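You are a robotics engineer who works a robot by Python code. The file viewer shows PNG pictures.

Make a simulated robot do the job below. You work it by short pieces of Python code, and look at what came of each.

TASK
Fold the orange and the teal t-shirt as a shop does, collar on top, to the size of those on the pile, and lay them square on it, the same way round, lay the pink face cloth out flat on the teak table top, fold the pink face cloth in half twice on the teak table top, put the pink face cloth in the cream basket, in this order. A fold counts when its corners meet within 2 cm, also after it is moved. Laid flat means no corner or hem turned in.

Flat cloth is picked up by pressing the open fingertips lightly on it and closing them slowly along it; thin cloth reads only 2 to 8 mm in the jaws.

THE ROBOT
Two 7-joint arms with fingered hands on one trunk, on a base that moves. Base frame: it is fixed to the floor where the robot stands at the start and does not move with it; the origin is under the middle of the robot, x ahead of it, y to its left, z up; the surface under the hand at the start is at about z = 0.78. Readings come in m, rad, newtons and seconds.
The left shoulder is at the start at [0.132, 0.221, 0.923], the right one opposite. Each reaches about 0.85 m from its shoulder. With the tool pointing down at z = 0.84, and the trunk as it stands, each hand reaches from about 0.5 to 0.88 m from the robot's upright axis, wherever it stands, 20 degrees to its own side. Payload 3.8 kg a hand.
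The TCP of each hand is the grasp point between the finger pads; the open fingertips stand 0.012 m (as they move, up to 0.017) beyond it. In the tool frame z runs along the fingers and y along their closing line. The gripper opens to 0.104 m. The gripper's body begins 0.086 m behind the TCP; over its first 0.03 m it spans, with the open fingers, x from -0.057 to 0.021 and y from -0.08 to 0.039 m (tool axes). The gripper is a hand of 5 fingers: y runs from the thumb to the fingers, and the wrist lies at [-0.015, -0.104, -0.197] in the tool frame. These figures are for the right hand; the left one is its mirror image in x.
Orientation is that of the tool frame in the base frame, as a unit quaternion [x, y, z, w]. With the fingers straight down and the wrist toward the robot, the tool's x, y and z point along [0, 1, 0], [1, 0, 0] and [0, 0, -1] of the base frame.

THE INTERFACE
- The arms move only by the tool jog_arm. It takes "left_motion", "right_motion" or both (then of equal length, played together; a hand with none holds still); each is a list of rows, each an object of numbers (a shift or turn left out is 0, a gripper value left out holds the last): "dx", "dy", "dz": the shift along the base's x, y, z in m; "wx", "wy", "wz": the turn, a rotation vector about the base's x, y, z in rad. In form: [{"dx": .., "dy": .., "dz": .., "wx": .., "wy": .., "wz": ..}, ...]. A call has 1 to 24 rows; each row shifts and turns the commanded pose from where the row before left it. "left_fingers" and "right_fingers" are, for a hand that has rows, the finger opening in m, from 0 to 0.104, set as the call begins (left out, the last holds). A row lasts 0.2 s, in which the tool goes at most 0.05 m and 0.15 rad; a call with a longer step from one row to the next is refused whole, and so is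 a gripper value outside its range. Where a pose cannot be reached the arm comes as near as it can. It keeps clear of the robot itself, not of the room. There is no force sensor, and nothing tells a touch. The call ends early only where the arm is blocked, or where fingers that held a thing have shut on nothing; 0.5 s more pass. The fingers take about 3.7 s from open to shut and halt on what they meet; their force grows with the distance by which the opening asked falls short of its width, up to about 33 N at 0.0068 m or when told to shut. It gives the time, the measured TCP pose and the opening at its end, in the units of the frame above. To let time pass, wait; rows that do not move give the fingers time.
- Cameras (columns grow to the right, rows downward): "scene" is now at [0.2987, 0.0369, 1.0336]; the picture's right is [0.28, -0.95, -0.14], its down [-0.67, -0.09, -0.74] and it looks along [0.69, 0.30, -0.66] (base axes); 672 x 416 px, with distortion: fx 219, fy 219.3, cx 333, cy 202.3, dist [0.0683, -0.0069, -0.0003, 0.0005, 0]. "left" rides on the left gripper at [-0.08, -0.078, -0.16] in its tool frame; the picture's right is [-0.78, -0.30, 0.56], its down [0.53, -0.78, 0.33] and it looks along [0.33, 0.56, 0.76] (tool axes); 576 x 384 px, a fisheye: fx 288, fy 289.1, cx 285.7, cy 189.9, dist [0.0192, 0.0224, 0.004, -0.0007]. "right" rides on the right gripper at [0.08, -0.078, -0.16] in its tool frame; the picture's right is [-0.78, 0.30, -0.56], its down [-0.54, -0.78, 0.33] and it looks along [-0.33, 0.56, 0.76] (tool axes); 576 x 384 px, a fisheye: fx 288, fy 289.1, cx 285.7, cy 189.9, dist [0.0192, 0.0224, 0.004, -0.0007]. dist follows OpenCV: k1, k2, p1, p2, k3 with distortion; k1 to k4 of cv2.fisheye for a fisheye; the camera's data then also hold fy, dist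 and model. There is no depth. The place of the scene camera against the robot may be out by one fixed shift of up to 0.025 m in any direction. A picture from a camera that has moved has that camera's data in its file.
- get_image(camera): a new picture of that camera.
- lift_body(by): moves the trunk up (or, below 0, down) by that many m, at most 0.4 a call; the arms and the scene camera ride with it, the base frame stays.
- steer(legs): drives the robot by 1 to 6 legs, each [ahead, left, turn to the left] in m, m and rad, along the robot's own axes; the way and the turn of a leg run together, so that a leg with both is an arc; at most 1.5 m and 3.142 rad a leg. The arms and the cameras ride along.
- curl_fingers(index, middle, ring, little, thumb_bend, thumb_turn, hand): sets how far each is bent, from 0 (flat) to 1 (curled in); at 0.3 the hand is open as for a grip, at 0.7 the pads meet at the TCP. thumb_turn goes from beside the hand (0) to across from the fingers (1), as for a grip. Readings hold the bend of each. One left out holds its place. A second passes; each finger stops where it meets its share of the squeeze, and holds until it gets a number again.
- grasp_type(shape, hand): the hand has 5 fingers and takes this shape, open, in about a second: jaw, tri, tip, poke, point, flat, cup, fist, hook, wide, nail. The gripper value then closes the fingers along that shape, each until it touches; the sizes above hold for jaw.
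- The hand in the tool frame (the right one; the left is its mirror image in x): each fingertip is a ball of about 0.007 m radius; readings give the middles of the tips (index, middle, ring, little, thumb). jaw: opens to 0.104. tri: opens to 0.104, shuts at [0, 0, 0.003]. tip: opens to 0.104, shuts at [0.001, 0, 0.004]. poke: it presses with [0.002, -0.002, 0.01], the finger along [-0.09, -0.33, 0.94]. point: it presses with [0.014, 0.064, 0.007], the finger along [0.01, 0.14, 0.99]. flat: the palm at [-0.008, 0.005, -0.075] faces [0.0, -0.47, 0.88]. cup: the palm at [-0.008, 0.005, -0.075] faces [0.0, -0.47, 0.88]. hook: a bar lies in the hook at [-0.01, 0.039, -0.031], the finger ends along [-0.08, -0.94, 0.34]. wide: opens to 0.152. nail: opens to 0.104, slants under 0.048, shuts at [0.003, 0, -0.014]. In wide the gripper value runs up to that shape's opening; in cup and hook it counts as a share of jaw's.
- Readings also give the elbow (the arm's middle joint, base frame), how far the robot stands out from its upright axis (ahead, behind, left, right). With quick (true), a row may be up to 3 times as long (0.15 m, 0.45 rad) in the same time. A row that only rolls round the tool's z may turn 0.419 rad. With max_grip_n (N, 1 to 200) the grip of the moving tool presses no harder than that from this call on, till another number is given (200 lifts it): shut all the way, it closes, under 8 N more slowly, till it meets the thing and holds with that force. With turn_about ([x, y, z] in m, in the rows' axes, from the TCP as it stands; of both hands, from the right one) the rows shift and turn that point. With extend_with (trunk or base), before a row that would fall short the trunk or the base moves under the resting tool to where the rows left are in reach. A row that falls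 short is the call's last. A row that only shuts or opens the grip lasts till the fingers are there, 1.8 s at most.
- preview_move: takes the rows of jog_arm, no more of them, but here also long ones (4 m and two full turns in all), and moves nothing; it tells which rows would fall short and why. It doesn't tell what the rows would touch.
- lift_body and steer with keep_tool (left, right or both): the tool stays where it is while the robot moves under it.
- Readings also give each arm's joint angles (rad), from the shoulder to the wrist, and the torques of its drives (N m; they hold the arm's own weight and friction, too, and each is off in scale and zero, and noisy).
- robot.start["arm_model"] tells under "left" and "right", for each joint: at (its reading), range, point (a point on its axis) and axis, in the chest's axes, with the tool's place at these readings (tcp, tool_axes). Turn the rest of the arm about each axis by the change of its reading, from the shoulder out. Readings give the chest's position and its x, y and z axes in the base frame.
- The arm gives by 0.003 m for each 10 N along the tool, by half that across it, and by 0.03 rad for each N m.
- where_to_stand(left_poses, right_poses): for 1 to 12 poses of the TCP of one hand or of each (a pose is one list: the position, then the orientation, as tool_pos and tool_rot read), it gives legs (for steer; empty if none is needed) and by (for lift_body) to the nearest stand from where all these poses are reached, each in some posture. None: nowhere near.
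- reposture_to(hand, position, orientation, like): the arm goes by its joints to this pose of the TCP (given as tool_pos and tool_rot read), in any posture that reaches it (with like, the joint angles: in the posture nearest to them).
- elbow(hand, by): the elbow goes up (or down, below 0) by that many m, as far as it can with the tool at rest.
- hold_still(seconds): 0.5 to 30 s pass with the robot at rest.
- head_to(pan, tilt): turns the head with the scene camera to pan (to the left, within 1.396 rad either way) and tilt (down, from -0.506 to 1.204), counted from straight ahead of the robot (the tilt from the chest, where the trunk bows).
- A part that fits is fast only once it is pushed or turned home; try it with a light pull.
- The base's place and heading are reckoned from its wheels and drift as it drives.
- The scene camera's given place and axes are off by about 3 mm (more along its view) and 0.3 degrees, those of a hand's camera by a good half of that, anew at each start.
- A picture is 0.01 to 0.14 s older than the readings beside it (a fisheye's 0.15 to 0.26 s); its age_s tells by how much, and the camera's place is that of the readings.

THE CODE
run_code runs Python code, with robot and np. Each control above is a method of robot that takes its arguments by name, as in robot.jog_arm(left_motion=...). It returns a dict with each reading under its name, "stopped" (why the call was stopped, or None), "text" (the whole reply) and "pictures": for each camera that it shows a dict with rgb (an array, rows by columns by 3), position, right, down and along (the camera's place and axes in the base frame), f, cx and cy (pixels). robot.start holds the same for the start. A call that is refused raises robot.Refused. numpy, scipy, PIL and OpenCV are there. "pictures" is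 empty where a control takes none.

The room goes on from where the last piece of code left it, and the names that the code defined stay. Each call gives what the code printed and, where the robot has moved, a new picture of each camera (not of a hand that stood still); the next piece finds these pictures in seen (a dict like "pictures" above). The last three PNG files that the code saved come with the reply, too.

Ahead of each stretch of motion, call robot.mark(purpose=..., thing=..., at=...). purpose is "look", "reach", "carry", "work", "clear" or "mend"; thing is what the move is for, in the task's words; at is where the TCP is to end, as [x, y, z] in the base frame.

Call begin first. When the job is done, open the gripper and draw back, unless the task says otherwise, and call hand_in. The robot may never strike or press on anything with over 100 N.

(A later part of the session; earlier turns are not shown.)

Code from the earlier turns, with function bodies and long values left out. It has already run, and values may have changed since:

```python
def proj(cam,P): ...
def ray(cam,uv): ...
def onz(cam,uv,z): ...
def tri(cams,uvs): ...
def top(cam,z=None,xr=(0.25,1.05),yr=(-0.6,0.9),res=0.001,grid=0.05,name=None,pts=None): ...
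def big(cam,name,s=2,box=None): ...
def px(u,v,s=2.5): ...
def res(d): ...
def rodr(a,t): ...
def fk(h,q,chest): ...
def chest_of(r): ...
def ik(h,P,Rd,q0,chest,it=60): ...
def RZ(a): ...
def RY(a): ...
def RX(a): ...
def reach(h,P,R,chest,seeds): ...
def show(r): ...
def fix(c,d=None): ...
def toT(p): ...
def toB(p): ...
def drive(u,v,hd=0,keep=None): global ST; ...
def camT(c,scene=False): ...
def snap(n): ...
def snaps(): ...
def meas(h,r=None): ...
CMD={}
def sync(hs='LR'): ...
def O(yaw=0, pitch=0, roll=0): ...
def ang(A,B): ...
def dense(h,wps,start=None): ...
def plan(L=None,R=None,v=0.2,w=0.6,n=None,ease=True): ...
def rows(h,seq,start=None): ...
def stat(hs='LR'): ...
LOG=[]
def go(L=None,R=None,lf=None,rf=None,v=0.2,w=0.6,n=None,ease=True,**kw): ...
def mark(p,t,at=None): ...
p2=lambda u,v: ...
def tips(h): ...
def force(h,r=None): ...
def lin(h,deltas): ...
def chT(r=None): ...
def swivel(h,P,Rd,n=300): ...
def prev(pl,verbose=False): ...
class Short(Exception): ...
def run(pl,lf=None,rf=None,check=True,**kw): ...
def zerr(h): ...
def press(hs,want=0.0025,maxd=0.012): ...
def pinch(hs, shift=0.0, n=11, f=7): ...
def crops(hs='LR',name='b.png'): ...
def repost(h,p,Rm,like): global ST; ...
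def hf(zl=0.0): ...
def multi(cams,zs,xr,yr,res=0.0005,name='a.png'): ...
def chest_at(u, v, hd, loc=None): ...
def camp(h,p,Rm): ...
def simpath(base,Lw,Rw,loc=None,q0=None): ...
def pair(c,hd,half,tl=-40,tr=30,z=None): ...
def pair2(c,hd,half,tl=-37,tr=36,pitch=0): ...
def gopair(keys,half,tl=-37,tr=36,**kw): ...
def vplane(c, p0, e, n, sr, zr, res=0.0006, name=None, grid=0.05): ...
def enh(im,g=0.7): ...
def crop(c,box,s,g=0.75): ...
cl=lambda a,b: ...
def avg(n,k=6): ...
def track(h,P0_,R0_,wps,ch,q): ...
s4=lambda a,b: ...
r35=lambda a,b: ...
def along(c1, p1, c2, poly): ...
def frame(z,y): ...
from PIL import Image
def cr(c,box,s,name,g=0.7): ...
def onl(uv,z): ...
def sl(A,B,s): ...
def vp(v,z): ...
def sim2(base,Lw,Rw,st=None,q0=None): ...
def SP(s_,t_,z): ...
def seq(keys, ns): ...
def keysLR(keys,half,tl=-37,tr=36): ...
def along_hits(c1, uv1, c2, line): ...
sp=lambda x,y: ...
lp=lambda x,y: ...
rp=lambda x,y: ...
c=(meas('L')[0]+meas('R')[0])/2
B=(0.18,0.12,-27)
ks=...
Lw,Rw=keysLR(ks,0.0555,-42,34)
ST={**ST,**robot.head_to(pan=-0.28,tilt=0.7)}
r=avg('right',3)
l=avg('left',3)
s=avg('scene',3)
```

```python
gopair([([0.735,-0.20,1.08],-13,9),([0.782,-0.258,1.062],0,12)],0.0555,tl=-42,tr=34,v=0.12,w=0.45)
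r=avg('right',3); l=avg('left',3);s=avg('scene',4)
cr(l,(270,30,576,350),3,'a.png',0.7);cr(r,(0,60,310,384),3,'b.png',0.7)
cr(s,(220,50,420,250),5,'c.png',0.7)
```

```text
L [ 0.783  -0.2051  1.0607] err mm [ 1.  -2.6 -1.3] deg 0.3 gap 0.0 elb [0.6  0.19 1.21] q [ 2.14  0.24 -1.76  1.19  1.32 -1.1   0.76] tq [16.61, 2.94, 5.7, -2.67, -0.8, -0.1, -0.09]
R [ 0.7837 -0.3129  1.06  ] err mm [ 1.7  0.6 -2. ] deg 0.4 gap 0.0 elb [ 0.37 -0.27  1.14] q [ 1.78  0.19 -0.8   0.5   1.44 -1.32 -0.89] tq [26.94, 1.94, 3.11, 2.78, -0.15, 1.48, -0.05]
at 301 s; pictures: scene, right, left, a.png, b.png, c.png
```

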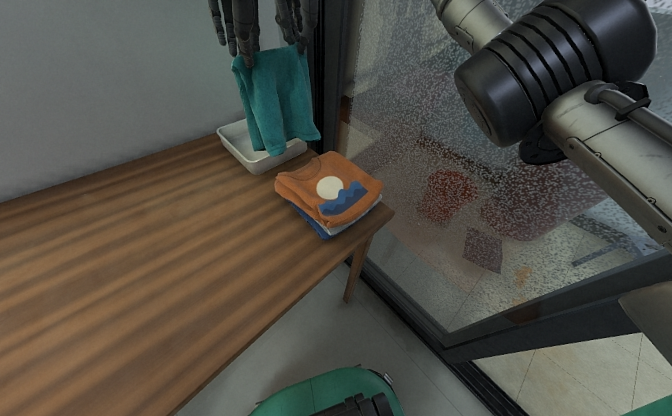

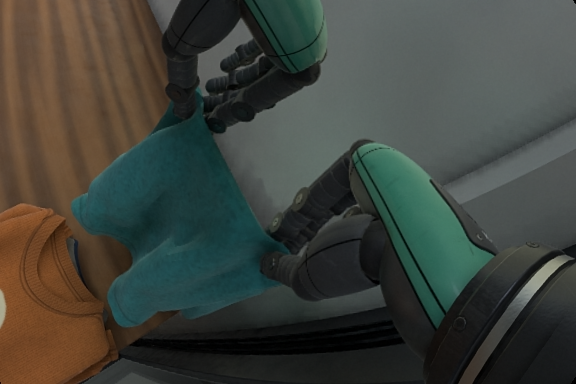

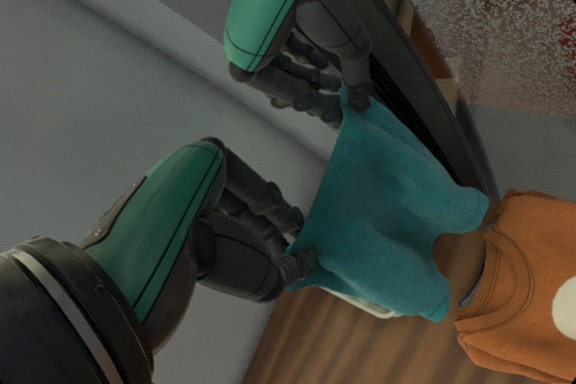

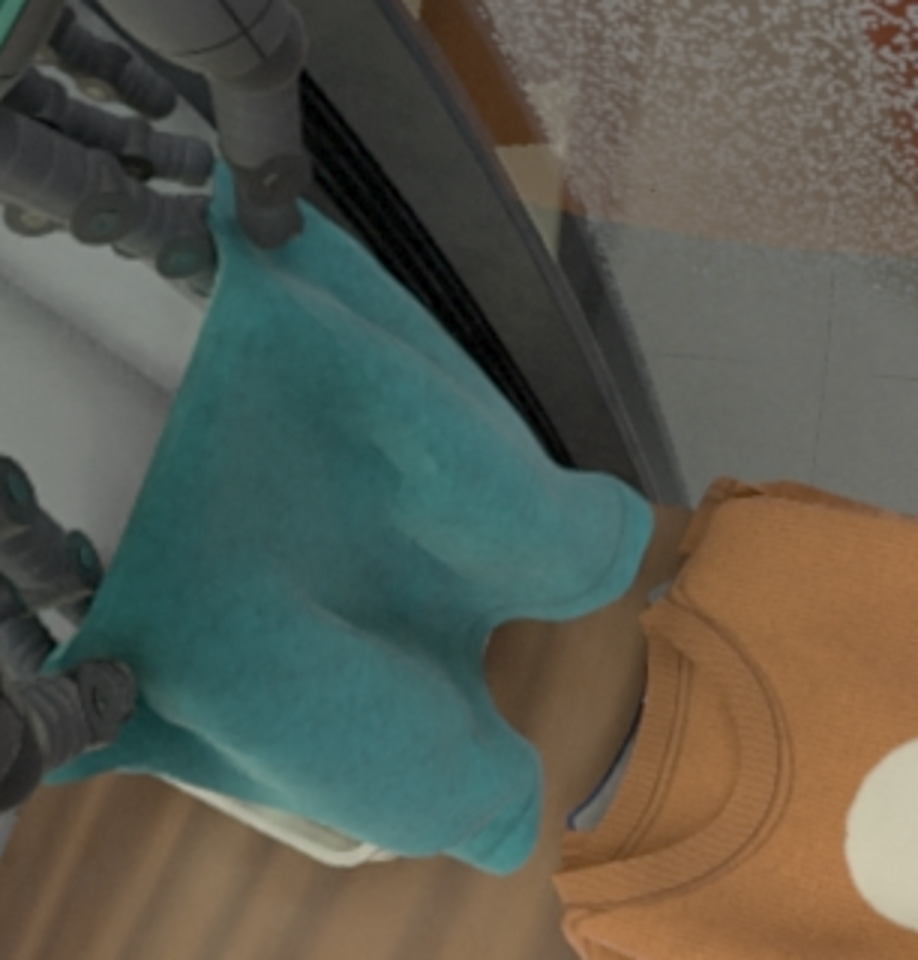

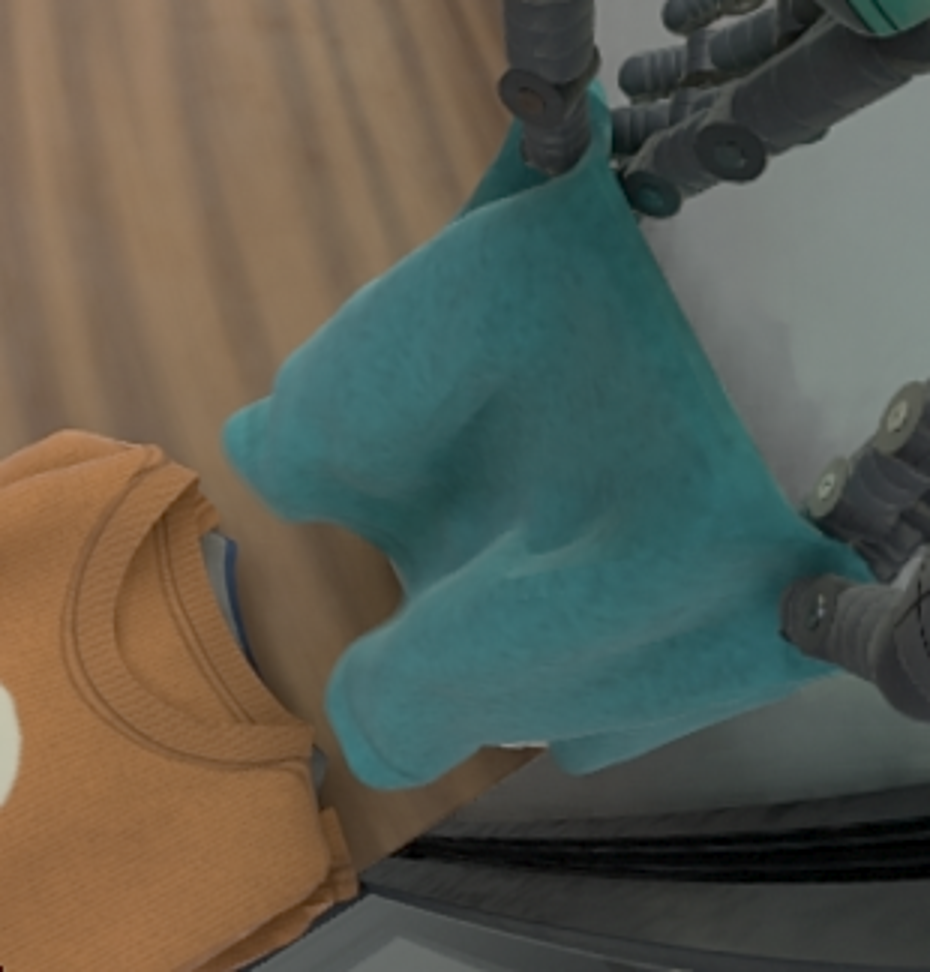

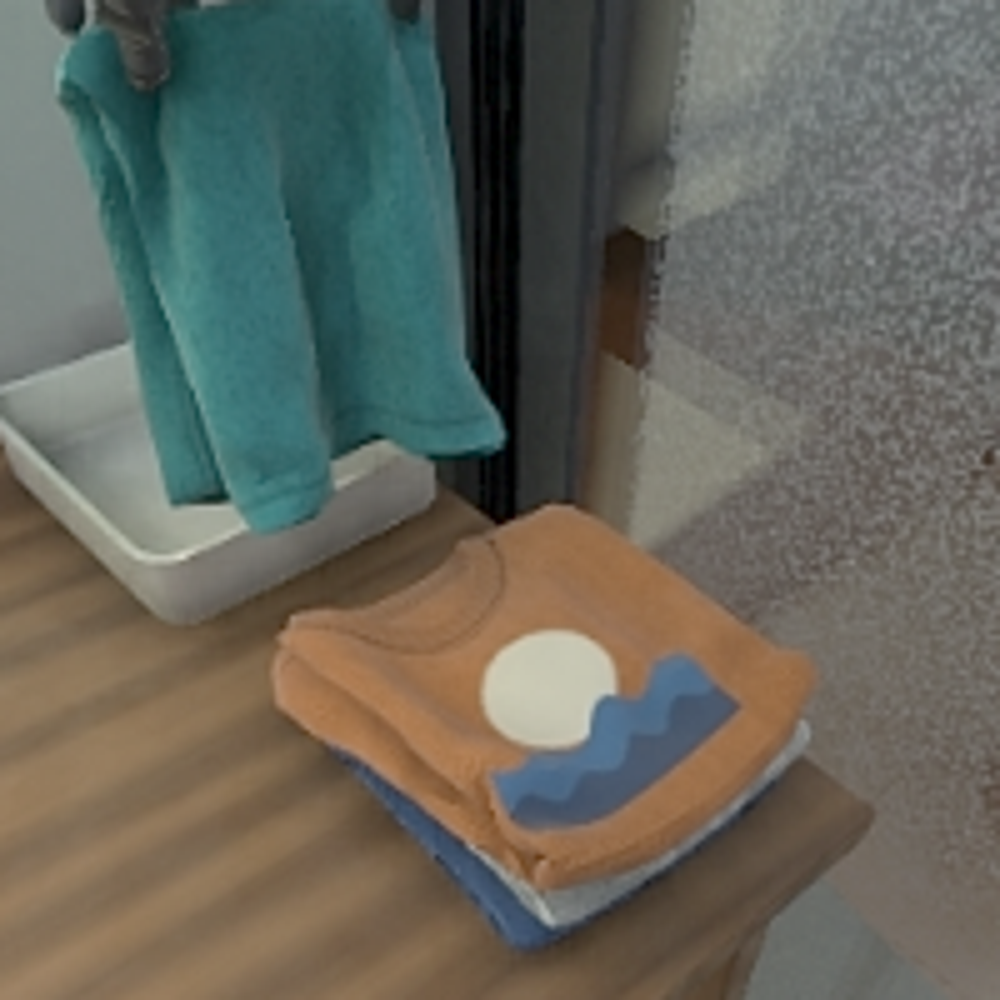

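```python
sp=lambda x,y:(220+x/5,50+y/5); lp=lambda x,y:(270+x/3,30+y/3); rp=lambda x,y:(x/3,60+y/3)
c=(meas('L')[0]+meas('R')[0])/2;print(c)
for nm,cs,uv in [('hemL',[s,l,r],[sp(262,533),lp(505,870),rp(226,425)]),('hemR',[s,l,r],[sp(503,440),lp(650,515),rp(375,783)]),
 ('orNeckL',[s,l,r],[sp(292,618),lp(555,880),rp(198,478)]),('orNeckR',[s,l,r],[sp(462,543),lp(643,615),rp(312,727)]),('orFarR',[s,l,r],[sp(560,505),lp(725,482),rp(357,890)])]:
    P,e=tri(cs,uv);print(nm,P.round(3),e)
d=ray(s,sp(170,503))[0]
for v_ in (-0.16,-0.17,-0.18): print('shoulderL',(s['position']+d*(v_-s['position'][1])/d[1]).round(3))
```

```text
[ 0.78332467 -0.25901126  1.06035   ]
hemL [ 0.721 -0.182  0.883] [0.0022, 0.0015, 0.0031]
hemR [ 0.711 -0.317  0.882] [0.0024, 0.0037, 0.0023]
orNeckL [ 0.713 -0.183  0.836] [0.001, 0.0032, 0.0032]
orNeckR [ 0.714 -0.291  0.827] [0.0014, 0.0024, 0.001]
orFarR [ 0.694 -0.351  0.835] [0.0016, 0.0033, 0.0033]
shoulderL [ 0.767 -0.16   0.885]
shoulderL [ 0.792 -0.17   0.865]
shoulderL [ 0.817 -0.18   0.846]
at 301 s; pictures: none, as the robot has not moved
```

```python
mark('carry','teal t-shirt',[0.515,-0.205,0.865])
V=-0.2595
gopair([([0.765,V,1.03],0,12),([0.755,V,1.004],0,12),([0.72,V,1.008],0,12),([0.66,V,1.008],0,13)],0.0545,tl=-42,tr=34,v=0.07)
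r=avg('right',3); l=avg('left',3);s=avg('scene',4)
cr(l,(270,30,576,384),3,'a.png',0.7);cr(r,(0,60,310,384),3,'b.png',0.7)
cr(s,(220,50,420,250),5,'c.png',0.7)
```

```text
L [ 0.6612 -0.2072  1.0071] err mm [ 1.2 -2.2 -0.9] deg 0.3 gap 0.0 elb [0.59 0.2  1.22] q [ 2.17  0.25 -1.82  1.63  1.15 -1.2   1.22] tq [13.66, 3.1, 6.25, -2.55, -0.56, -0.54, -0.17]
R [ 0.6614 -0.3134  1.0066] err mm [ 1.4  0.6 -1.4] deg 0.3 gap 0.0 elb [ 0.25 -0.37  1.04] q [ 1.35  0.72 -0.74  1.47  1.5  -1.28 -0.56] tq [21.8, 3.09, 7.77, 0.93, -0.46, 1.34, -0.11]
at 305 s; pictures: scene, right, left, a.png, b.png, c.png
```

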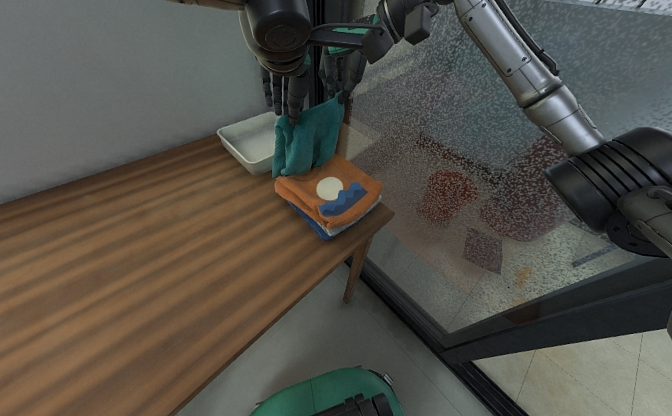

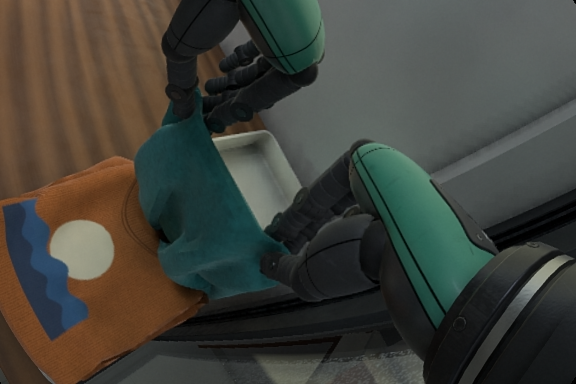

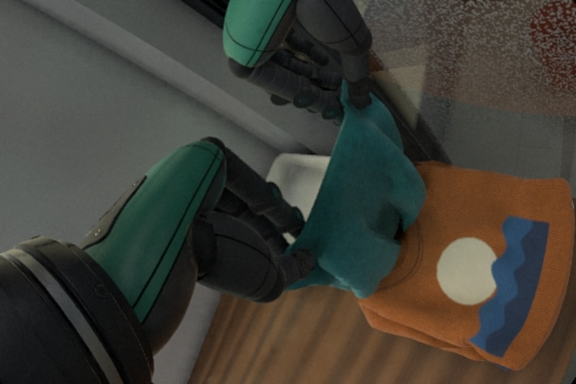

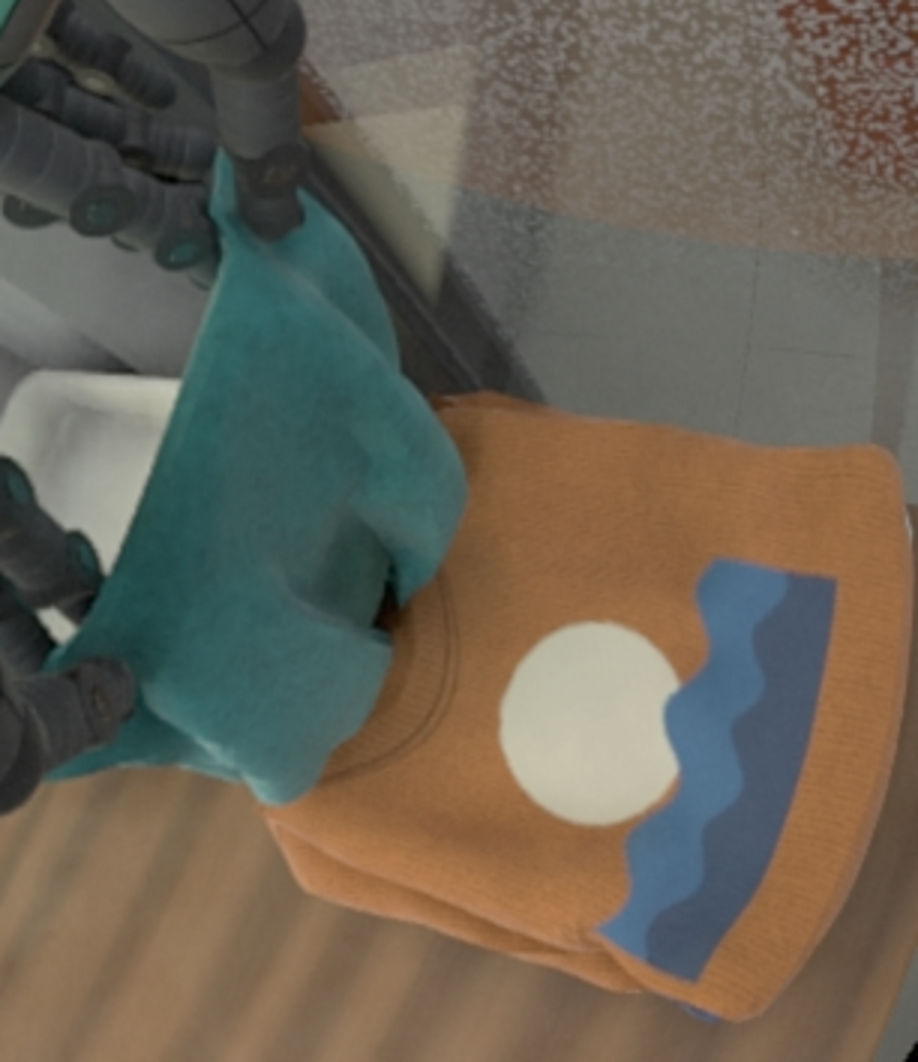

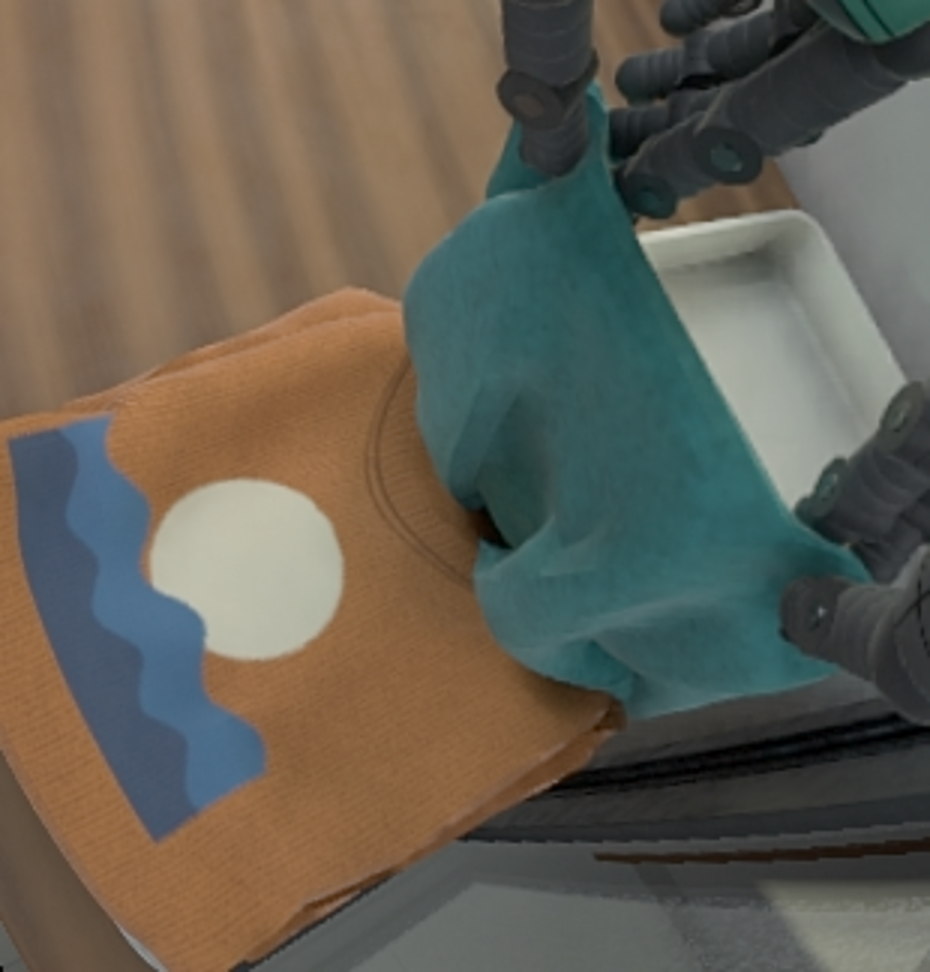

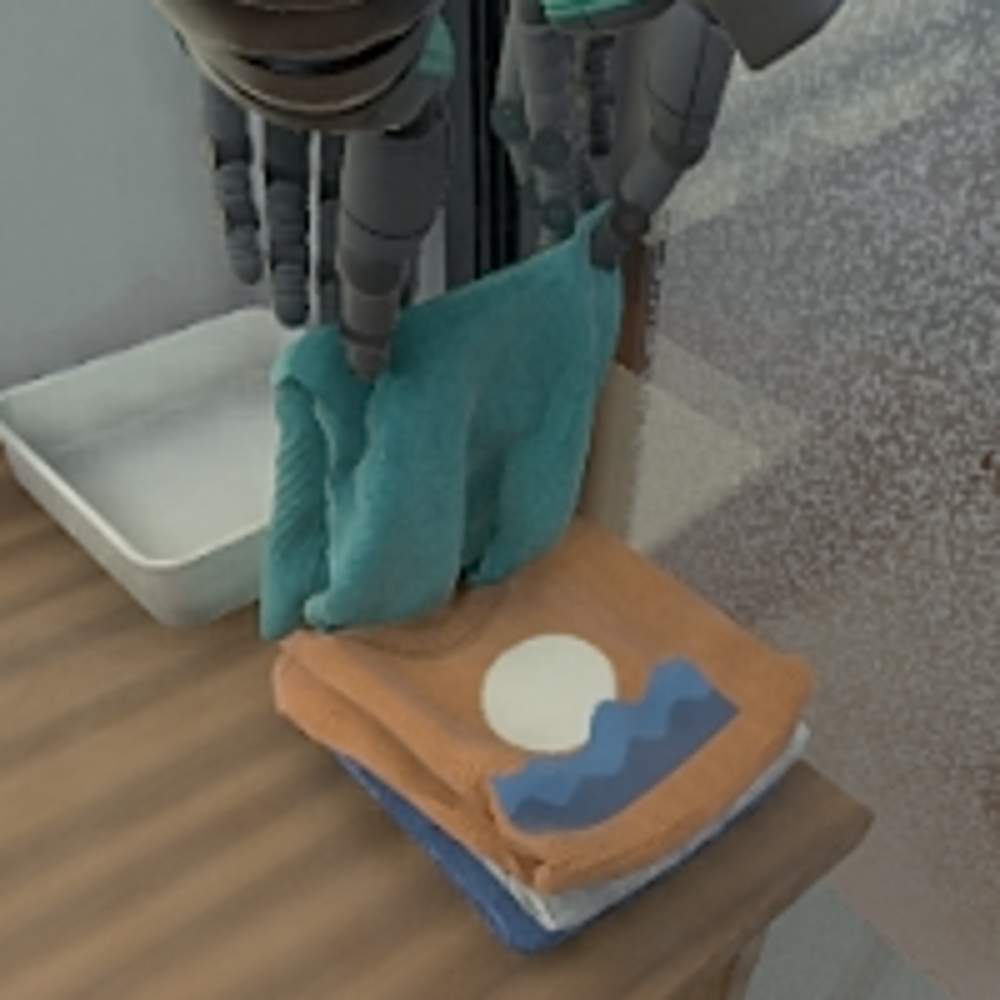

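```python
gopair([([0.61,V,0.985],0,15),([0.555,V,0.93],0,17),([0.524,V,0.888],0,18),([0.515,V,0.872],0,18)],0.0545,tl=-42,tr=34,v=0.08)
r=avg('right',3); l=avg('left',3);s=avg('scene',4)
Image.fromarray(np.hstack([top(cc,z=0.86,xr=(0.44,0.80),yr=(-0.40,-0.12),res=0.00065,grid=0.05) for cc in (s,l,r)])).save('/tmp/a.png')
cr(l,(170,0,576,384),3,'b.png',0.7)
cr(s,(220,80,420,280),5,'c.png',0.7)
```

```text
L [ 0.5165 -0.2077  0.8719] err mm [ 1.5 -2.7 -0.1] deg 0.4 gap 0.0 elb [0.57 0.12 1.17] q [ 2.01 -0.04 -1.94  1.86  0.83 -1.44  1.76] tq [10.76, 1.76, 5.59, -0.74, -0.08, -0.79, -0.19]
R [ 0.5165 -0.3136  0.8706] err mm [ 1.5  0.4 -1.4] deg 0.3 gap 0.0 elb [ 0.05 -0.38  1.04] q [ 0.62  1.34 -0.56  2.02  1.78 -0.72 -0.78] tq [12.24, 7.28, 8.26, 0.19, -0.32, 1.38, -0.13]
at 309 s; pictures: scene, right, left, a.png, b.png, c.png
```

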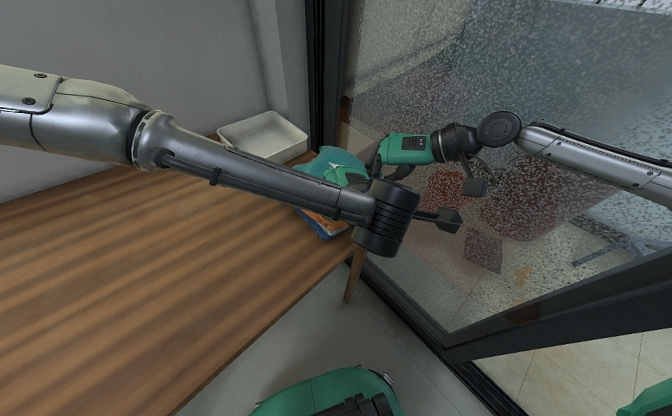

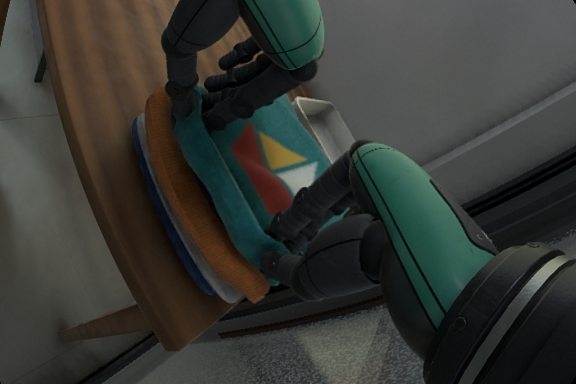

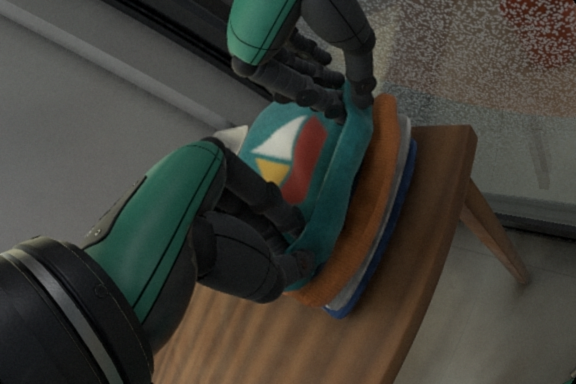

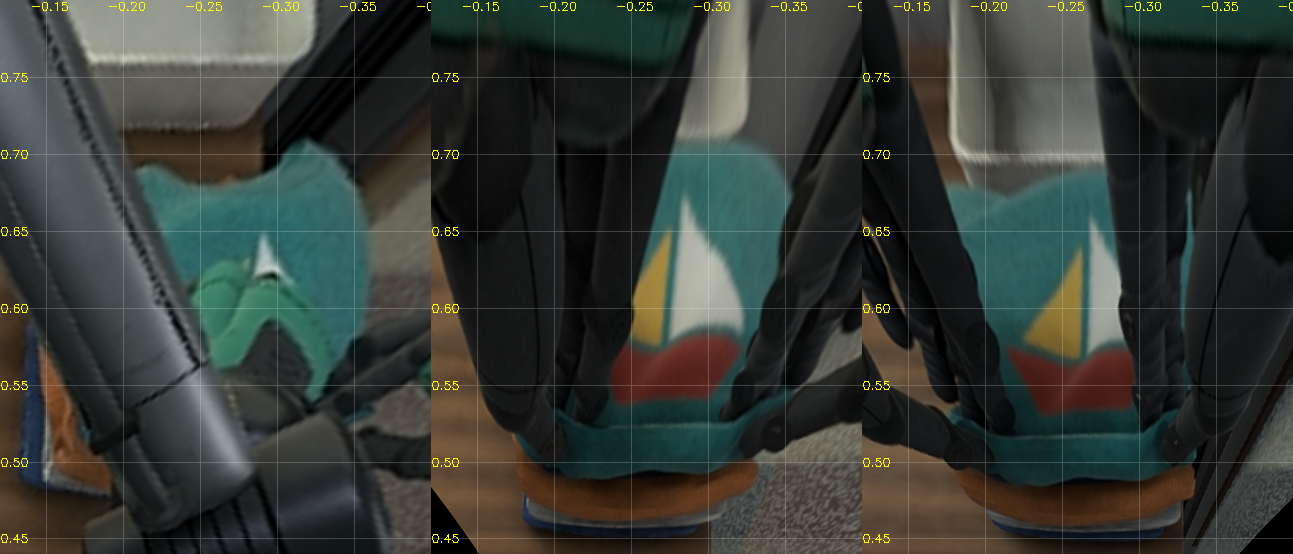

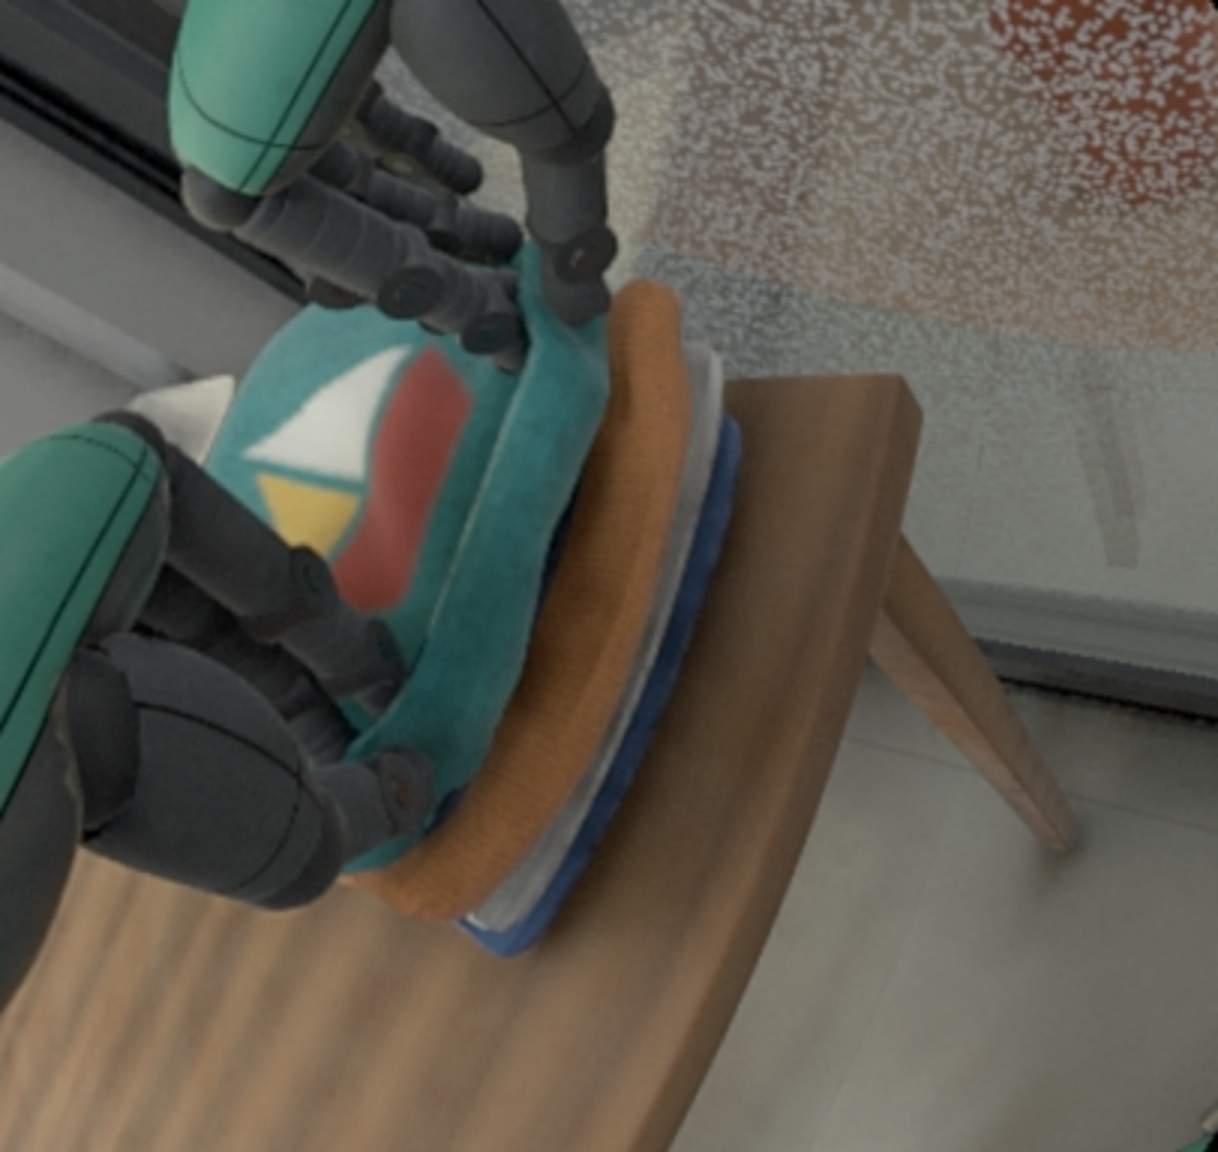

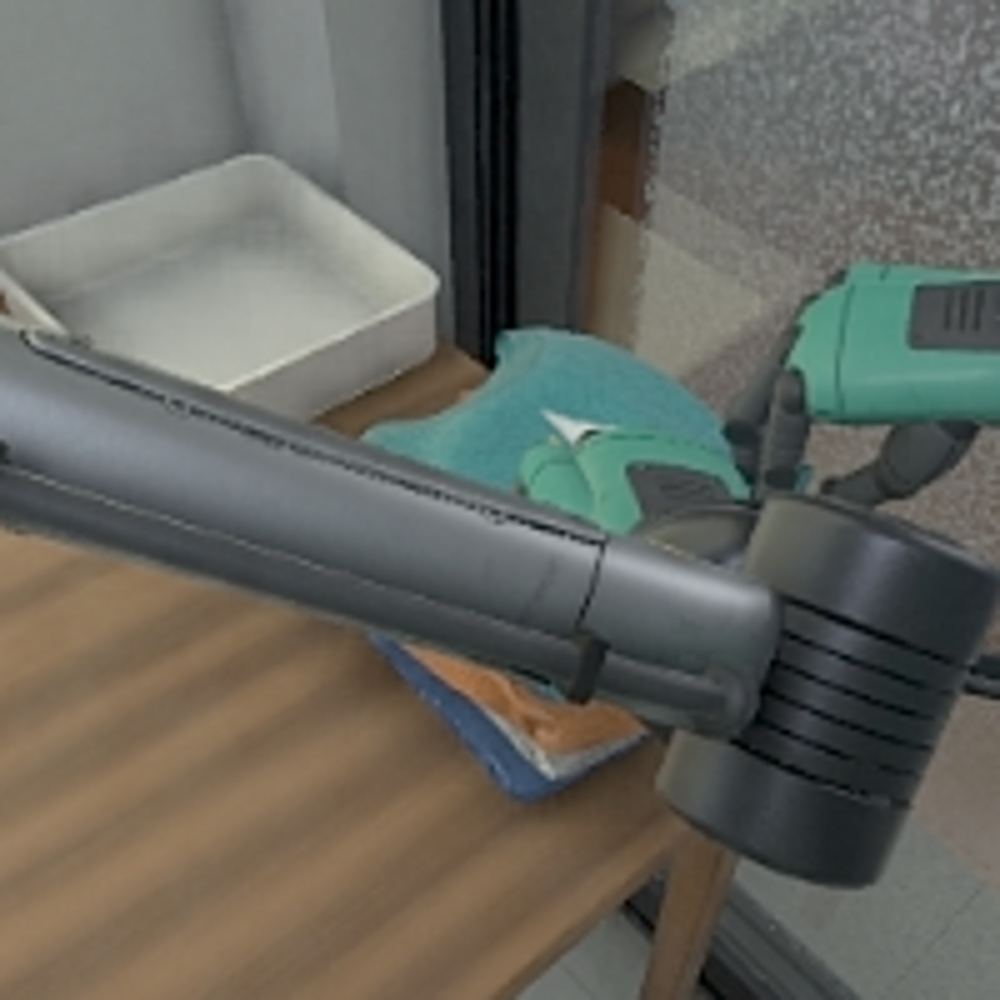

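```python
mark('clear','teal t-shirt',[0.50,-0.205,0.96])
ks=[([0.513,V,0.868],0,18),([0.508,V,0.869],0,18),([0.478,V,0.873],0,12),([0.48,V,0.91],0,6),([0.56,V,0.99],0,-4)]
Lw,Rw=keysLR(ks,0.0545,-42,34)
pl=seq({'L':Lw,'R':Rw},[2,3,4,2,5])
run(pl,lf=0.028,rf=0.028)
r=avg('right',4); l=avg('left',4);s=avg('scene',4)
Image.fromarray(np.hstack([top(cc,z=0.855,xr=(0.44,0.80),yr=(-0.40,-0.12),res=0.00065,grid=0.05) for cc in (s,l,r)])).save('/tmp/a.png')
cr(l,(170,0,576,384),3,'b.png',0.7)
cr(s,(220,80,420,280),5,'c.png',0.7)
```

```text
STOPPED stopped in row 9 (right hand): the arm was blocked; the commanded pose is now the measured one
L [ 0.4907 -0.2054  0.8709] err mm [ -69.3   -0.4 -119.1] deg 18.2 gap 0.0295 elb [0.58 0.12 1.14] q [ 1.87 -0.02 -1.83  1.87  0.78 -1.54  1.7 ] tq [11.61, 1.11, 7.4, -0.96, -0.81, -0.25, -0.03]
R [ 0.491  -0.3108  0.8677] err mm [ -69.     3.2 -122.3] deg 18.1 gap 0.0281 elb [ 0.04 -0.38  1.07] q [ 0.59  1.42 -0.56  2.06  1.82 -0.73 -0.77] tq [14.67, 10.59, 8.68, 1.12, 0.35, 0.92, 0.12]
49, -2.793]
trunk travel left (down, up): [-0.192, 0.265]
robot x, y, heading: [0.1551, 0.1485, -0.314]
stands out: [0.54, 0.35, 0.3, 0.58]
chest position: [0.1777, 0.1387, 1.1173]
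chest axes: [[0.935, -0.3042, -0.1825], [0.3094, 0.9509, 0.0001], [0.1735, -0.0565, 0.9832]]
head pan, tilt: [-0.279, 0.698]
stopped in row 9 (right hand): the arm was blocked; the commanded pose is now the measured one
Traceback (most recent call last):
  File "code134", line 5, in <module>
    run(pl,lf=0.028,rf=0.028)
    ~~~^^^^^^^^^^^^^^^^^^^^^^
  File "code25", line 15, in run
    print(LOG[-1]['text'][-400:]);sync(list(pl));raise Short('ended short '+str(bad))
                                                 ^^^^^^^^^^^^^^^^^^^^^^^^^^^^^^^^^^^^
Short: ended short []
at 312 s; pictures: scene, right, left
```

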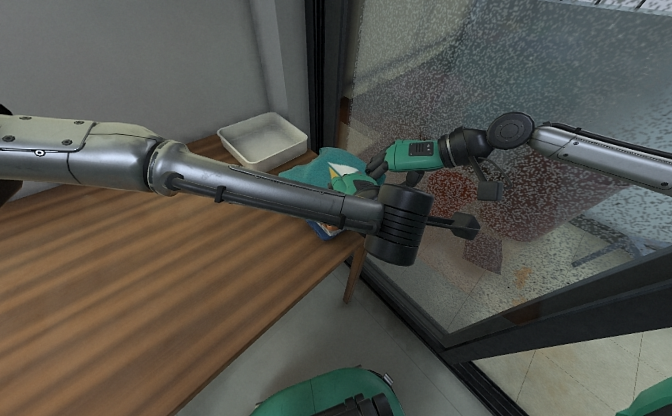

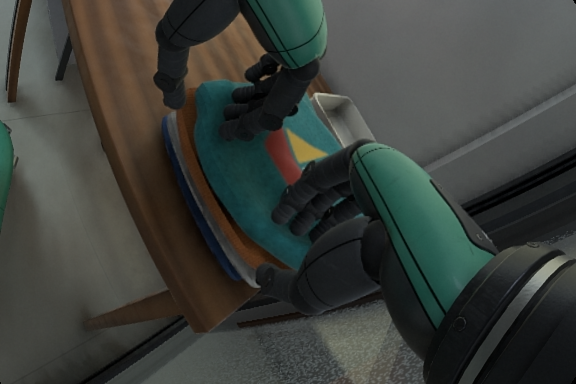

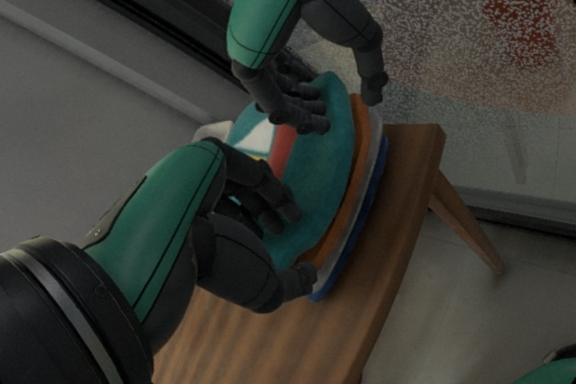

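```python
print(LOG[-1]['text'])
mark('look','right arm',list(CMD['R'][0]))
ST={**ST,**robot.head_to(pan=-1.15,tilt=0.45)}
s2=avg('scene',3)
big(s2,'/tmp/a.png',2)
q=np.array(ST['right_joint angles']);p,Rm,ax,pt=fk('right',q,chest_of(ST));print(pt.round(3),p.round(3),ax.round(2))
```

```text
t: 311.6
left_tool_pos: [0.5181, -0.1207, 0.8709]
left_tool_rot: [0.869, 0.479, 0.117, 0.04]
left_finger_gap: 0.0295
left_shape: jaw
left_bend: [0.59, 0.59, 0.59, 0.59, 0.58, 1.0]
left_fingertips: [[-0.0055, 0.0214, 0.004], [0.0114, 0.0215, 0.0039], [0.0281, 0.0218, 0.0], [0.0433, 0.0229, -0.0121], [0.0004, -0.0232, 0.0026]]
left_joint angles: [1.866, -0.016, -1.826, 1.871, 0.785, -1.539, 1.695]
left_joint torques: [11.61, 1.11, 7.4, -0.96, -0.81, -0.25, -0.03]
left_elbow: [0.5499, 0.2153, 1.135]
right_tool_pos: [0.536, -0.2246, 0.8677]
right_tool_rot: [0.389, 0.913, 0.07, 0.101]
right_finger_gap: 0.0281
right_shape: jaw
right_bend: [0.59, 0.59, 0.59, 0.6, 0.59, 1.0]
right_fingertips: [[0.0062, 0.0215, 0.0044], [-0.0112, 0.0213, 0.004], [-0.0268, 0.0217, 0.0008], [-0.0434, 0.0235, -0.0117], [-0.0002, -0.0225, 0.0025]]
right_joint angles: [0.588, 1.421, -0.555, 2.061, 1.822, -0.733, -0.77]
right_joint torques: [14.67, 10.59, 8.68, 1.12, 0.35, 0.92, 0.12]
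right_elbow: [0.102, -0.3701, 1.0661]
left joints allow a turn about the tool's z of: [3.142, -1.222]
right joints allow a turn about the tool's z of: [0.349, -2.793]
trunk travel left (down, up): [-0.192, 0.265]
robot x, y, heading: [0.1551, 0.1485, -0.314]
stands out: [0.54, 0.35, 0.3, 0.58]
chest position: [0.1777, 0.1387, 1.1173]
chest axes: [[0.935, -0.3042, -0.1825], [0.3094, 0.9509, 0.0001], [0.1735, -0.0565, 0.9832]]
head pan, tilt: [-0.279, 0.698]
stopped in row 9 (right hand): the arm was blocked; the commanded pose is now the measured one
[[ 0.168 -0.018  1.11 ]
 [ 0.146 -0.084  1.11 ]
 [ 0.124 -0.168  1.098]
 [ 0.102 -0.37   1.066]
 [ 0.21  -0.372  1.053]
 [ 0.425 -0.316  1.038]
 [ 0.459 -0.291  1.003]] [ 0.535 -0.224  0.867] [[-0.31 -0.95 -0.  ]
 [-0.87  0.28 -0.39]
 [-0.25 -0.96 -0.14]
 [ 0.11 -0.17  0.98]
 [ 0.97  0.25 -0.07]
 [ 0.2  -0.88 -0.43]
 [ 0.61  0.45 -0.65]]
at 313 s; pictures: scene, a.png
```

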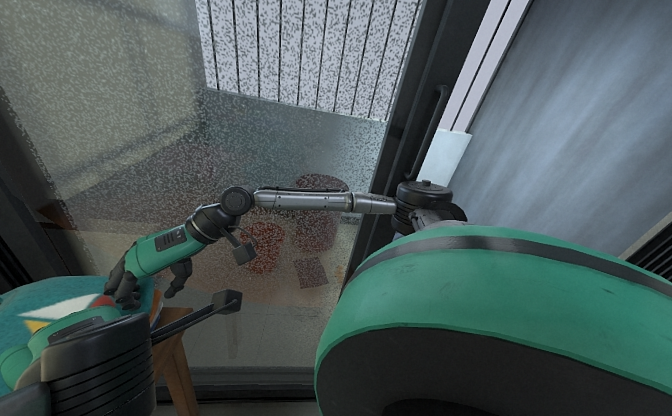

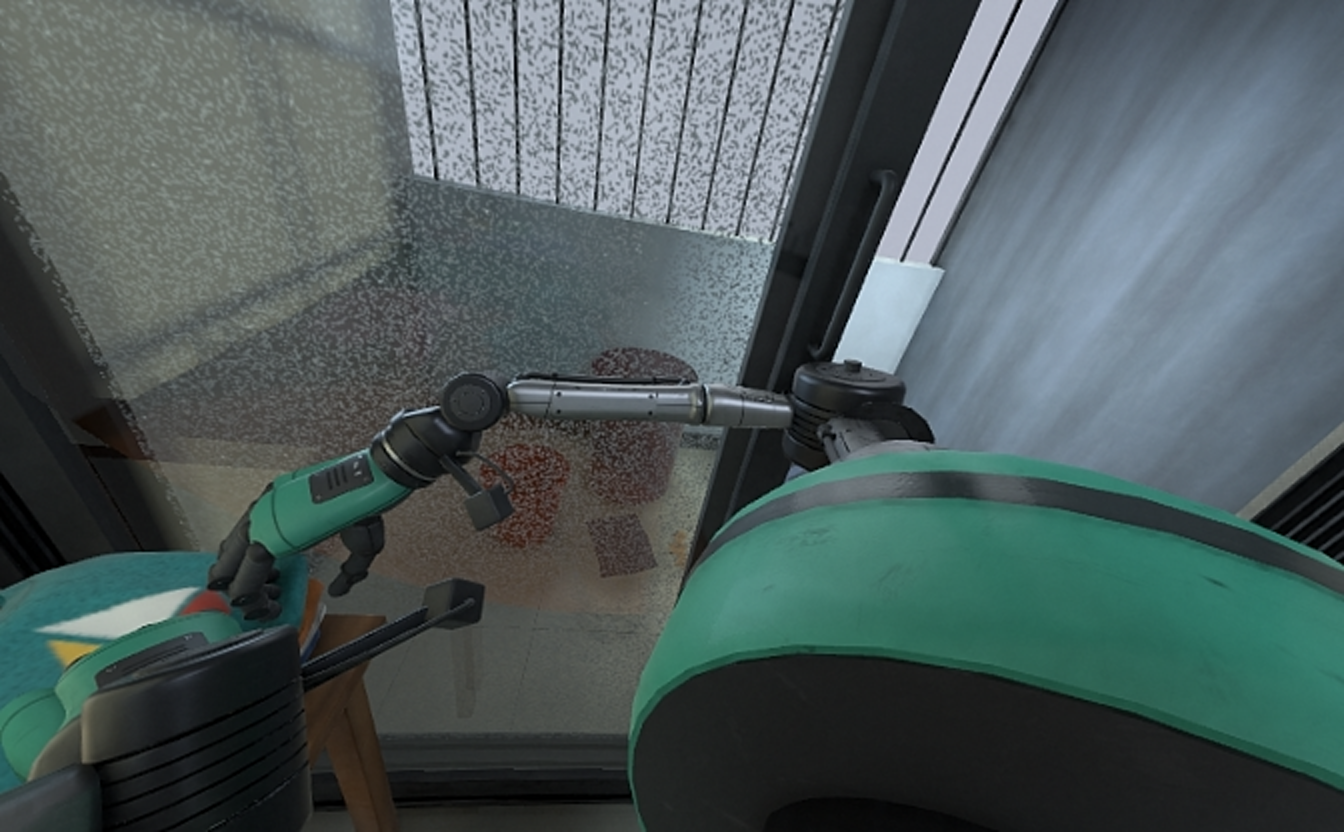

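```python
sync()
mark('clear','teal t-shirt',[0.62,-0.205,0.99])
gopair([([0.507,V,0.895],0,11),([0.56,V,0.945],0,5),([0.62,V,0.99],0,-4)],0.056,tl=-42,tr=34,v=0.12)
s3=avg('scene',3)
ST={**ST,**robot.head_to(pan=-0.28,tilt=0.7)}
r=avg('right',4); l=avg('left',4);s4=avg('scene',4)
Image.fromarray(np.hstack([top(cc,z=0.855,xr=(0.44,0.80),yr=(-0.40,-0.12),res=0.00065,grid=0.05) for cc in (s4,l,r)])).save('/tmp/a.png')
Image.fromarray(np.hstack([s['rgb'][100:416,380:672],s4['rgb'][100:416,380:672]])).resize((1168,632)).save('/tmp/b.png')
cr(s4,(220,80,420,280),5,'c.png',0.7)
```

```text
L [ 0.6204 -0.2035  0.9893] err mm [ 0.4 -0.  -0.7] deg 0.2 gap 0.0295 elb [0.61 0.2  1.16] q [ 1.92  0.29 -1.52  1.6   1.22 -1.34  1.12] tq [14.33, 1.09, 7.83, -0.89, -0.68, 0.42, 0.05]
R [ 0.6204 -0.3163  0.9909] err mm [ 0.4 -0.8  0.9] deg 0.3 gap 0.0281 elb [ 0.26 -0.36  1.05] q [ 1.42  0.68 -0.78  1.38  1.5  -1.57 -0.48] tq [21.69, 1.36, 6.83, 2.18, 0.34, 0.98, 0.03]
at 317 s; pictures: scene, right, left, a.png, b.png, c.png
```

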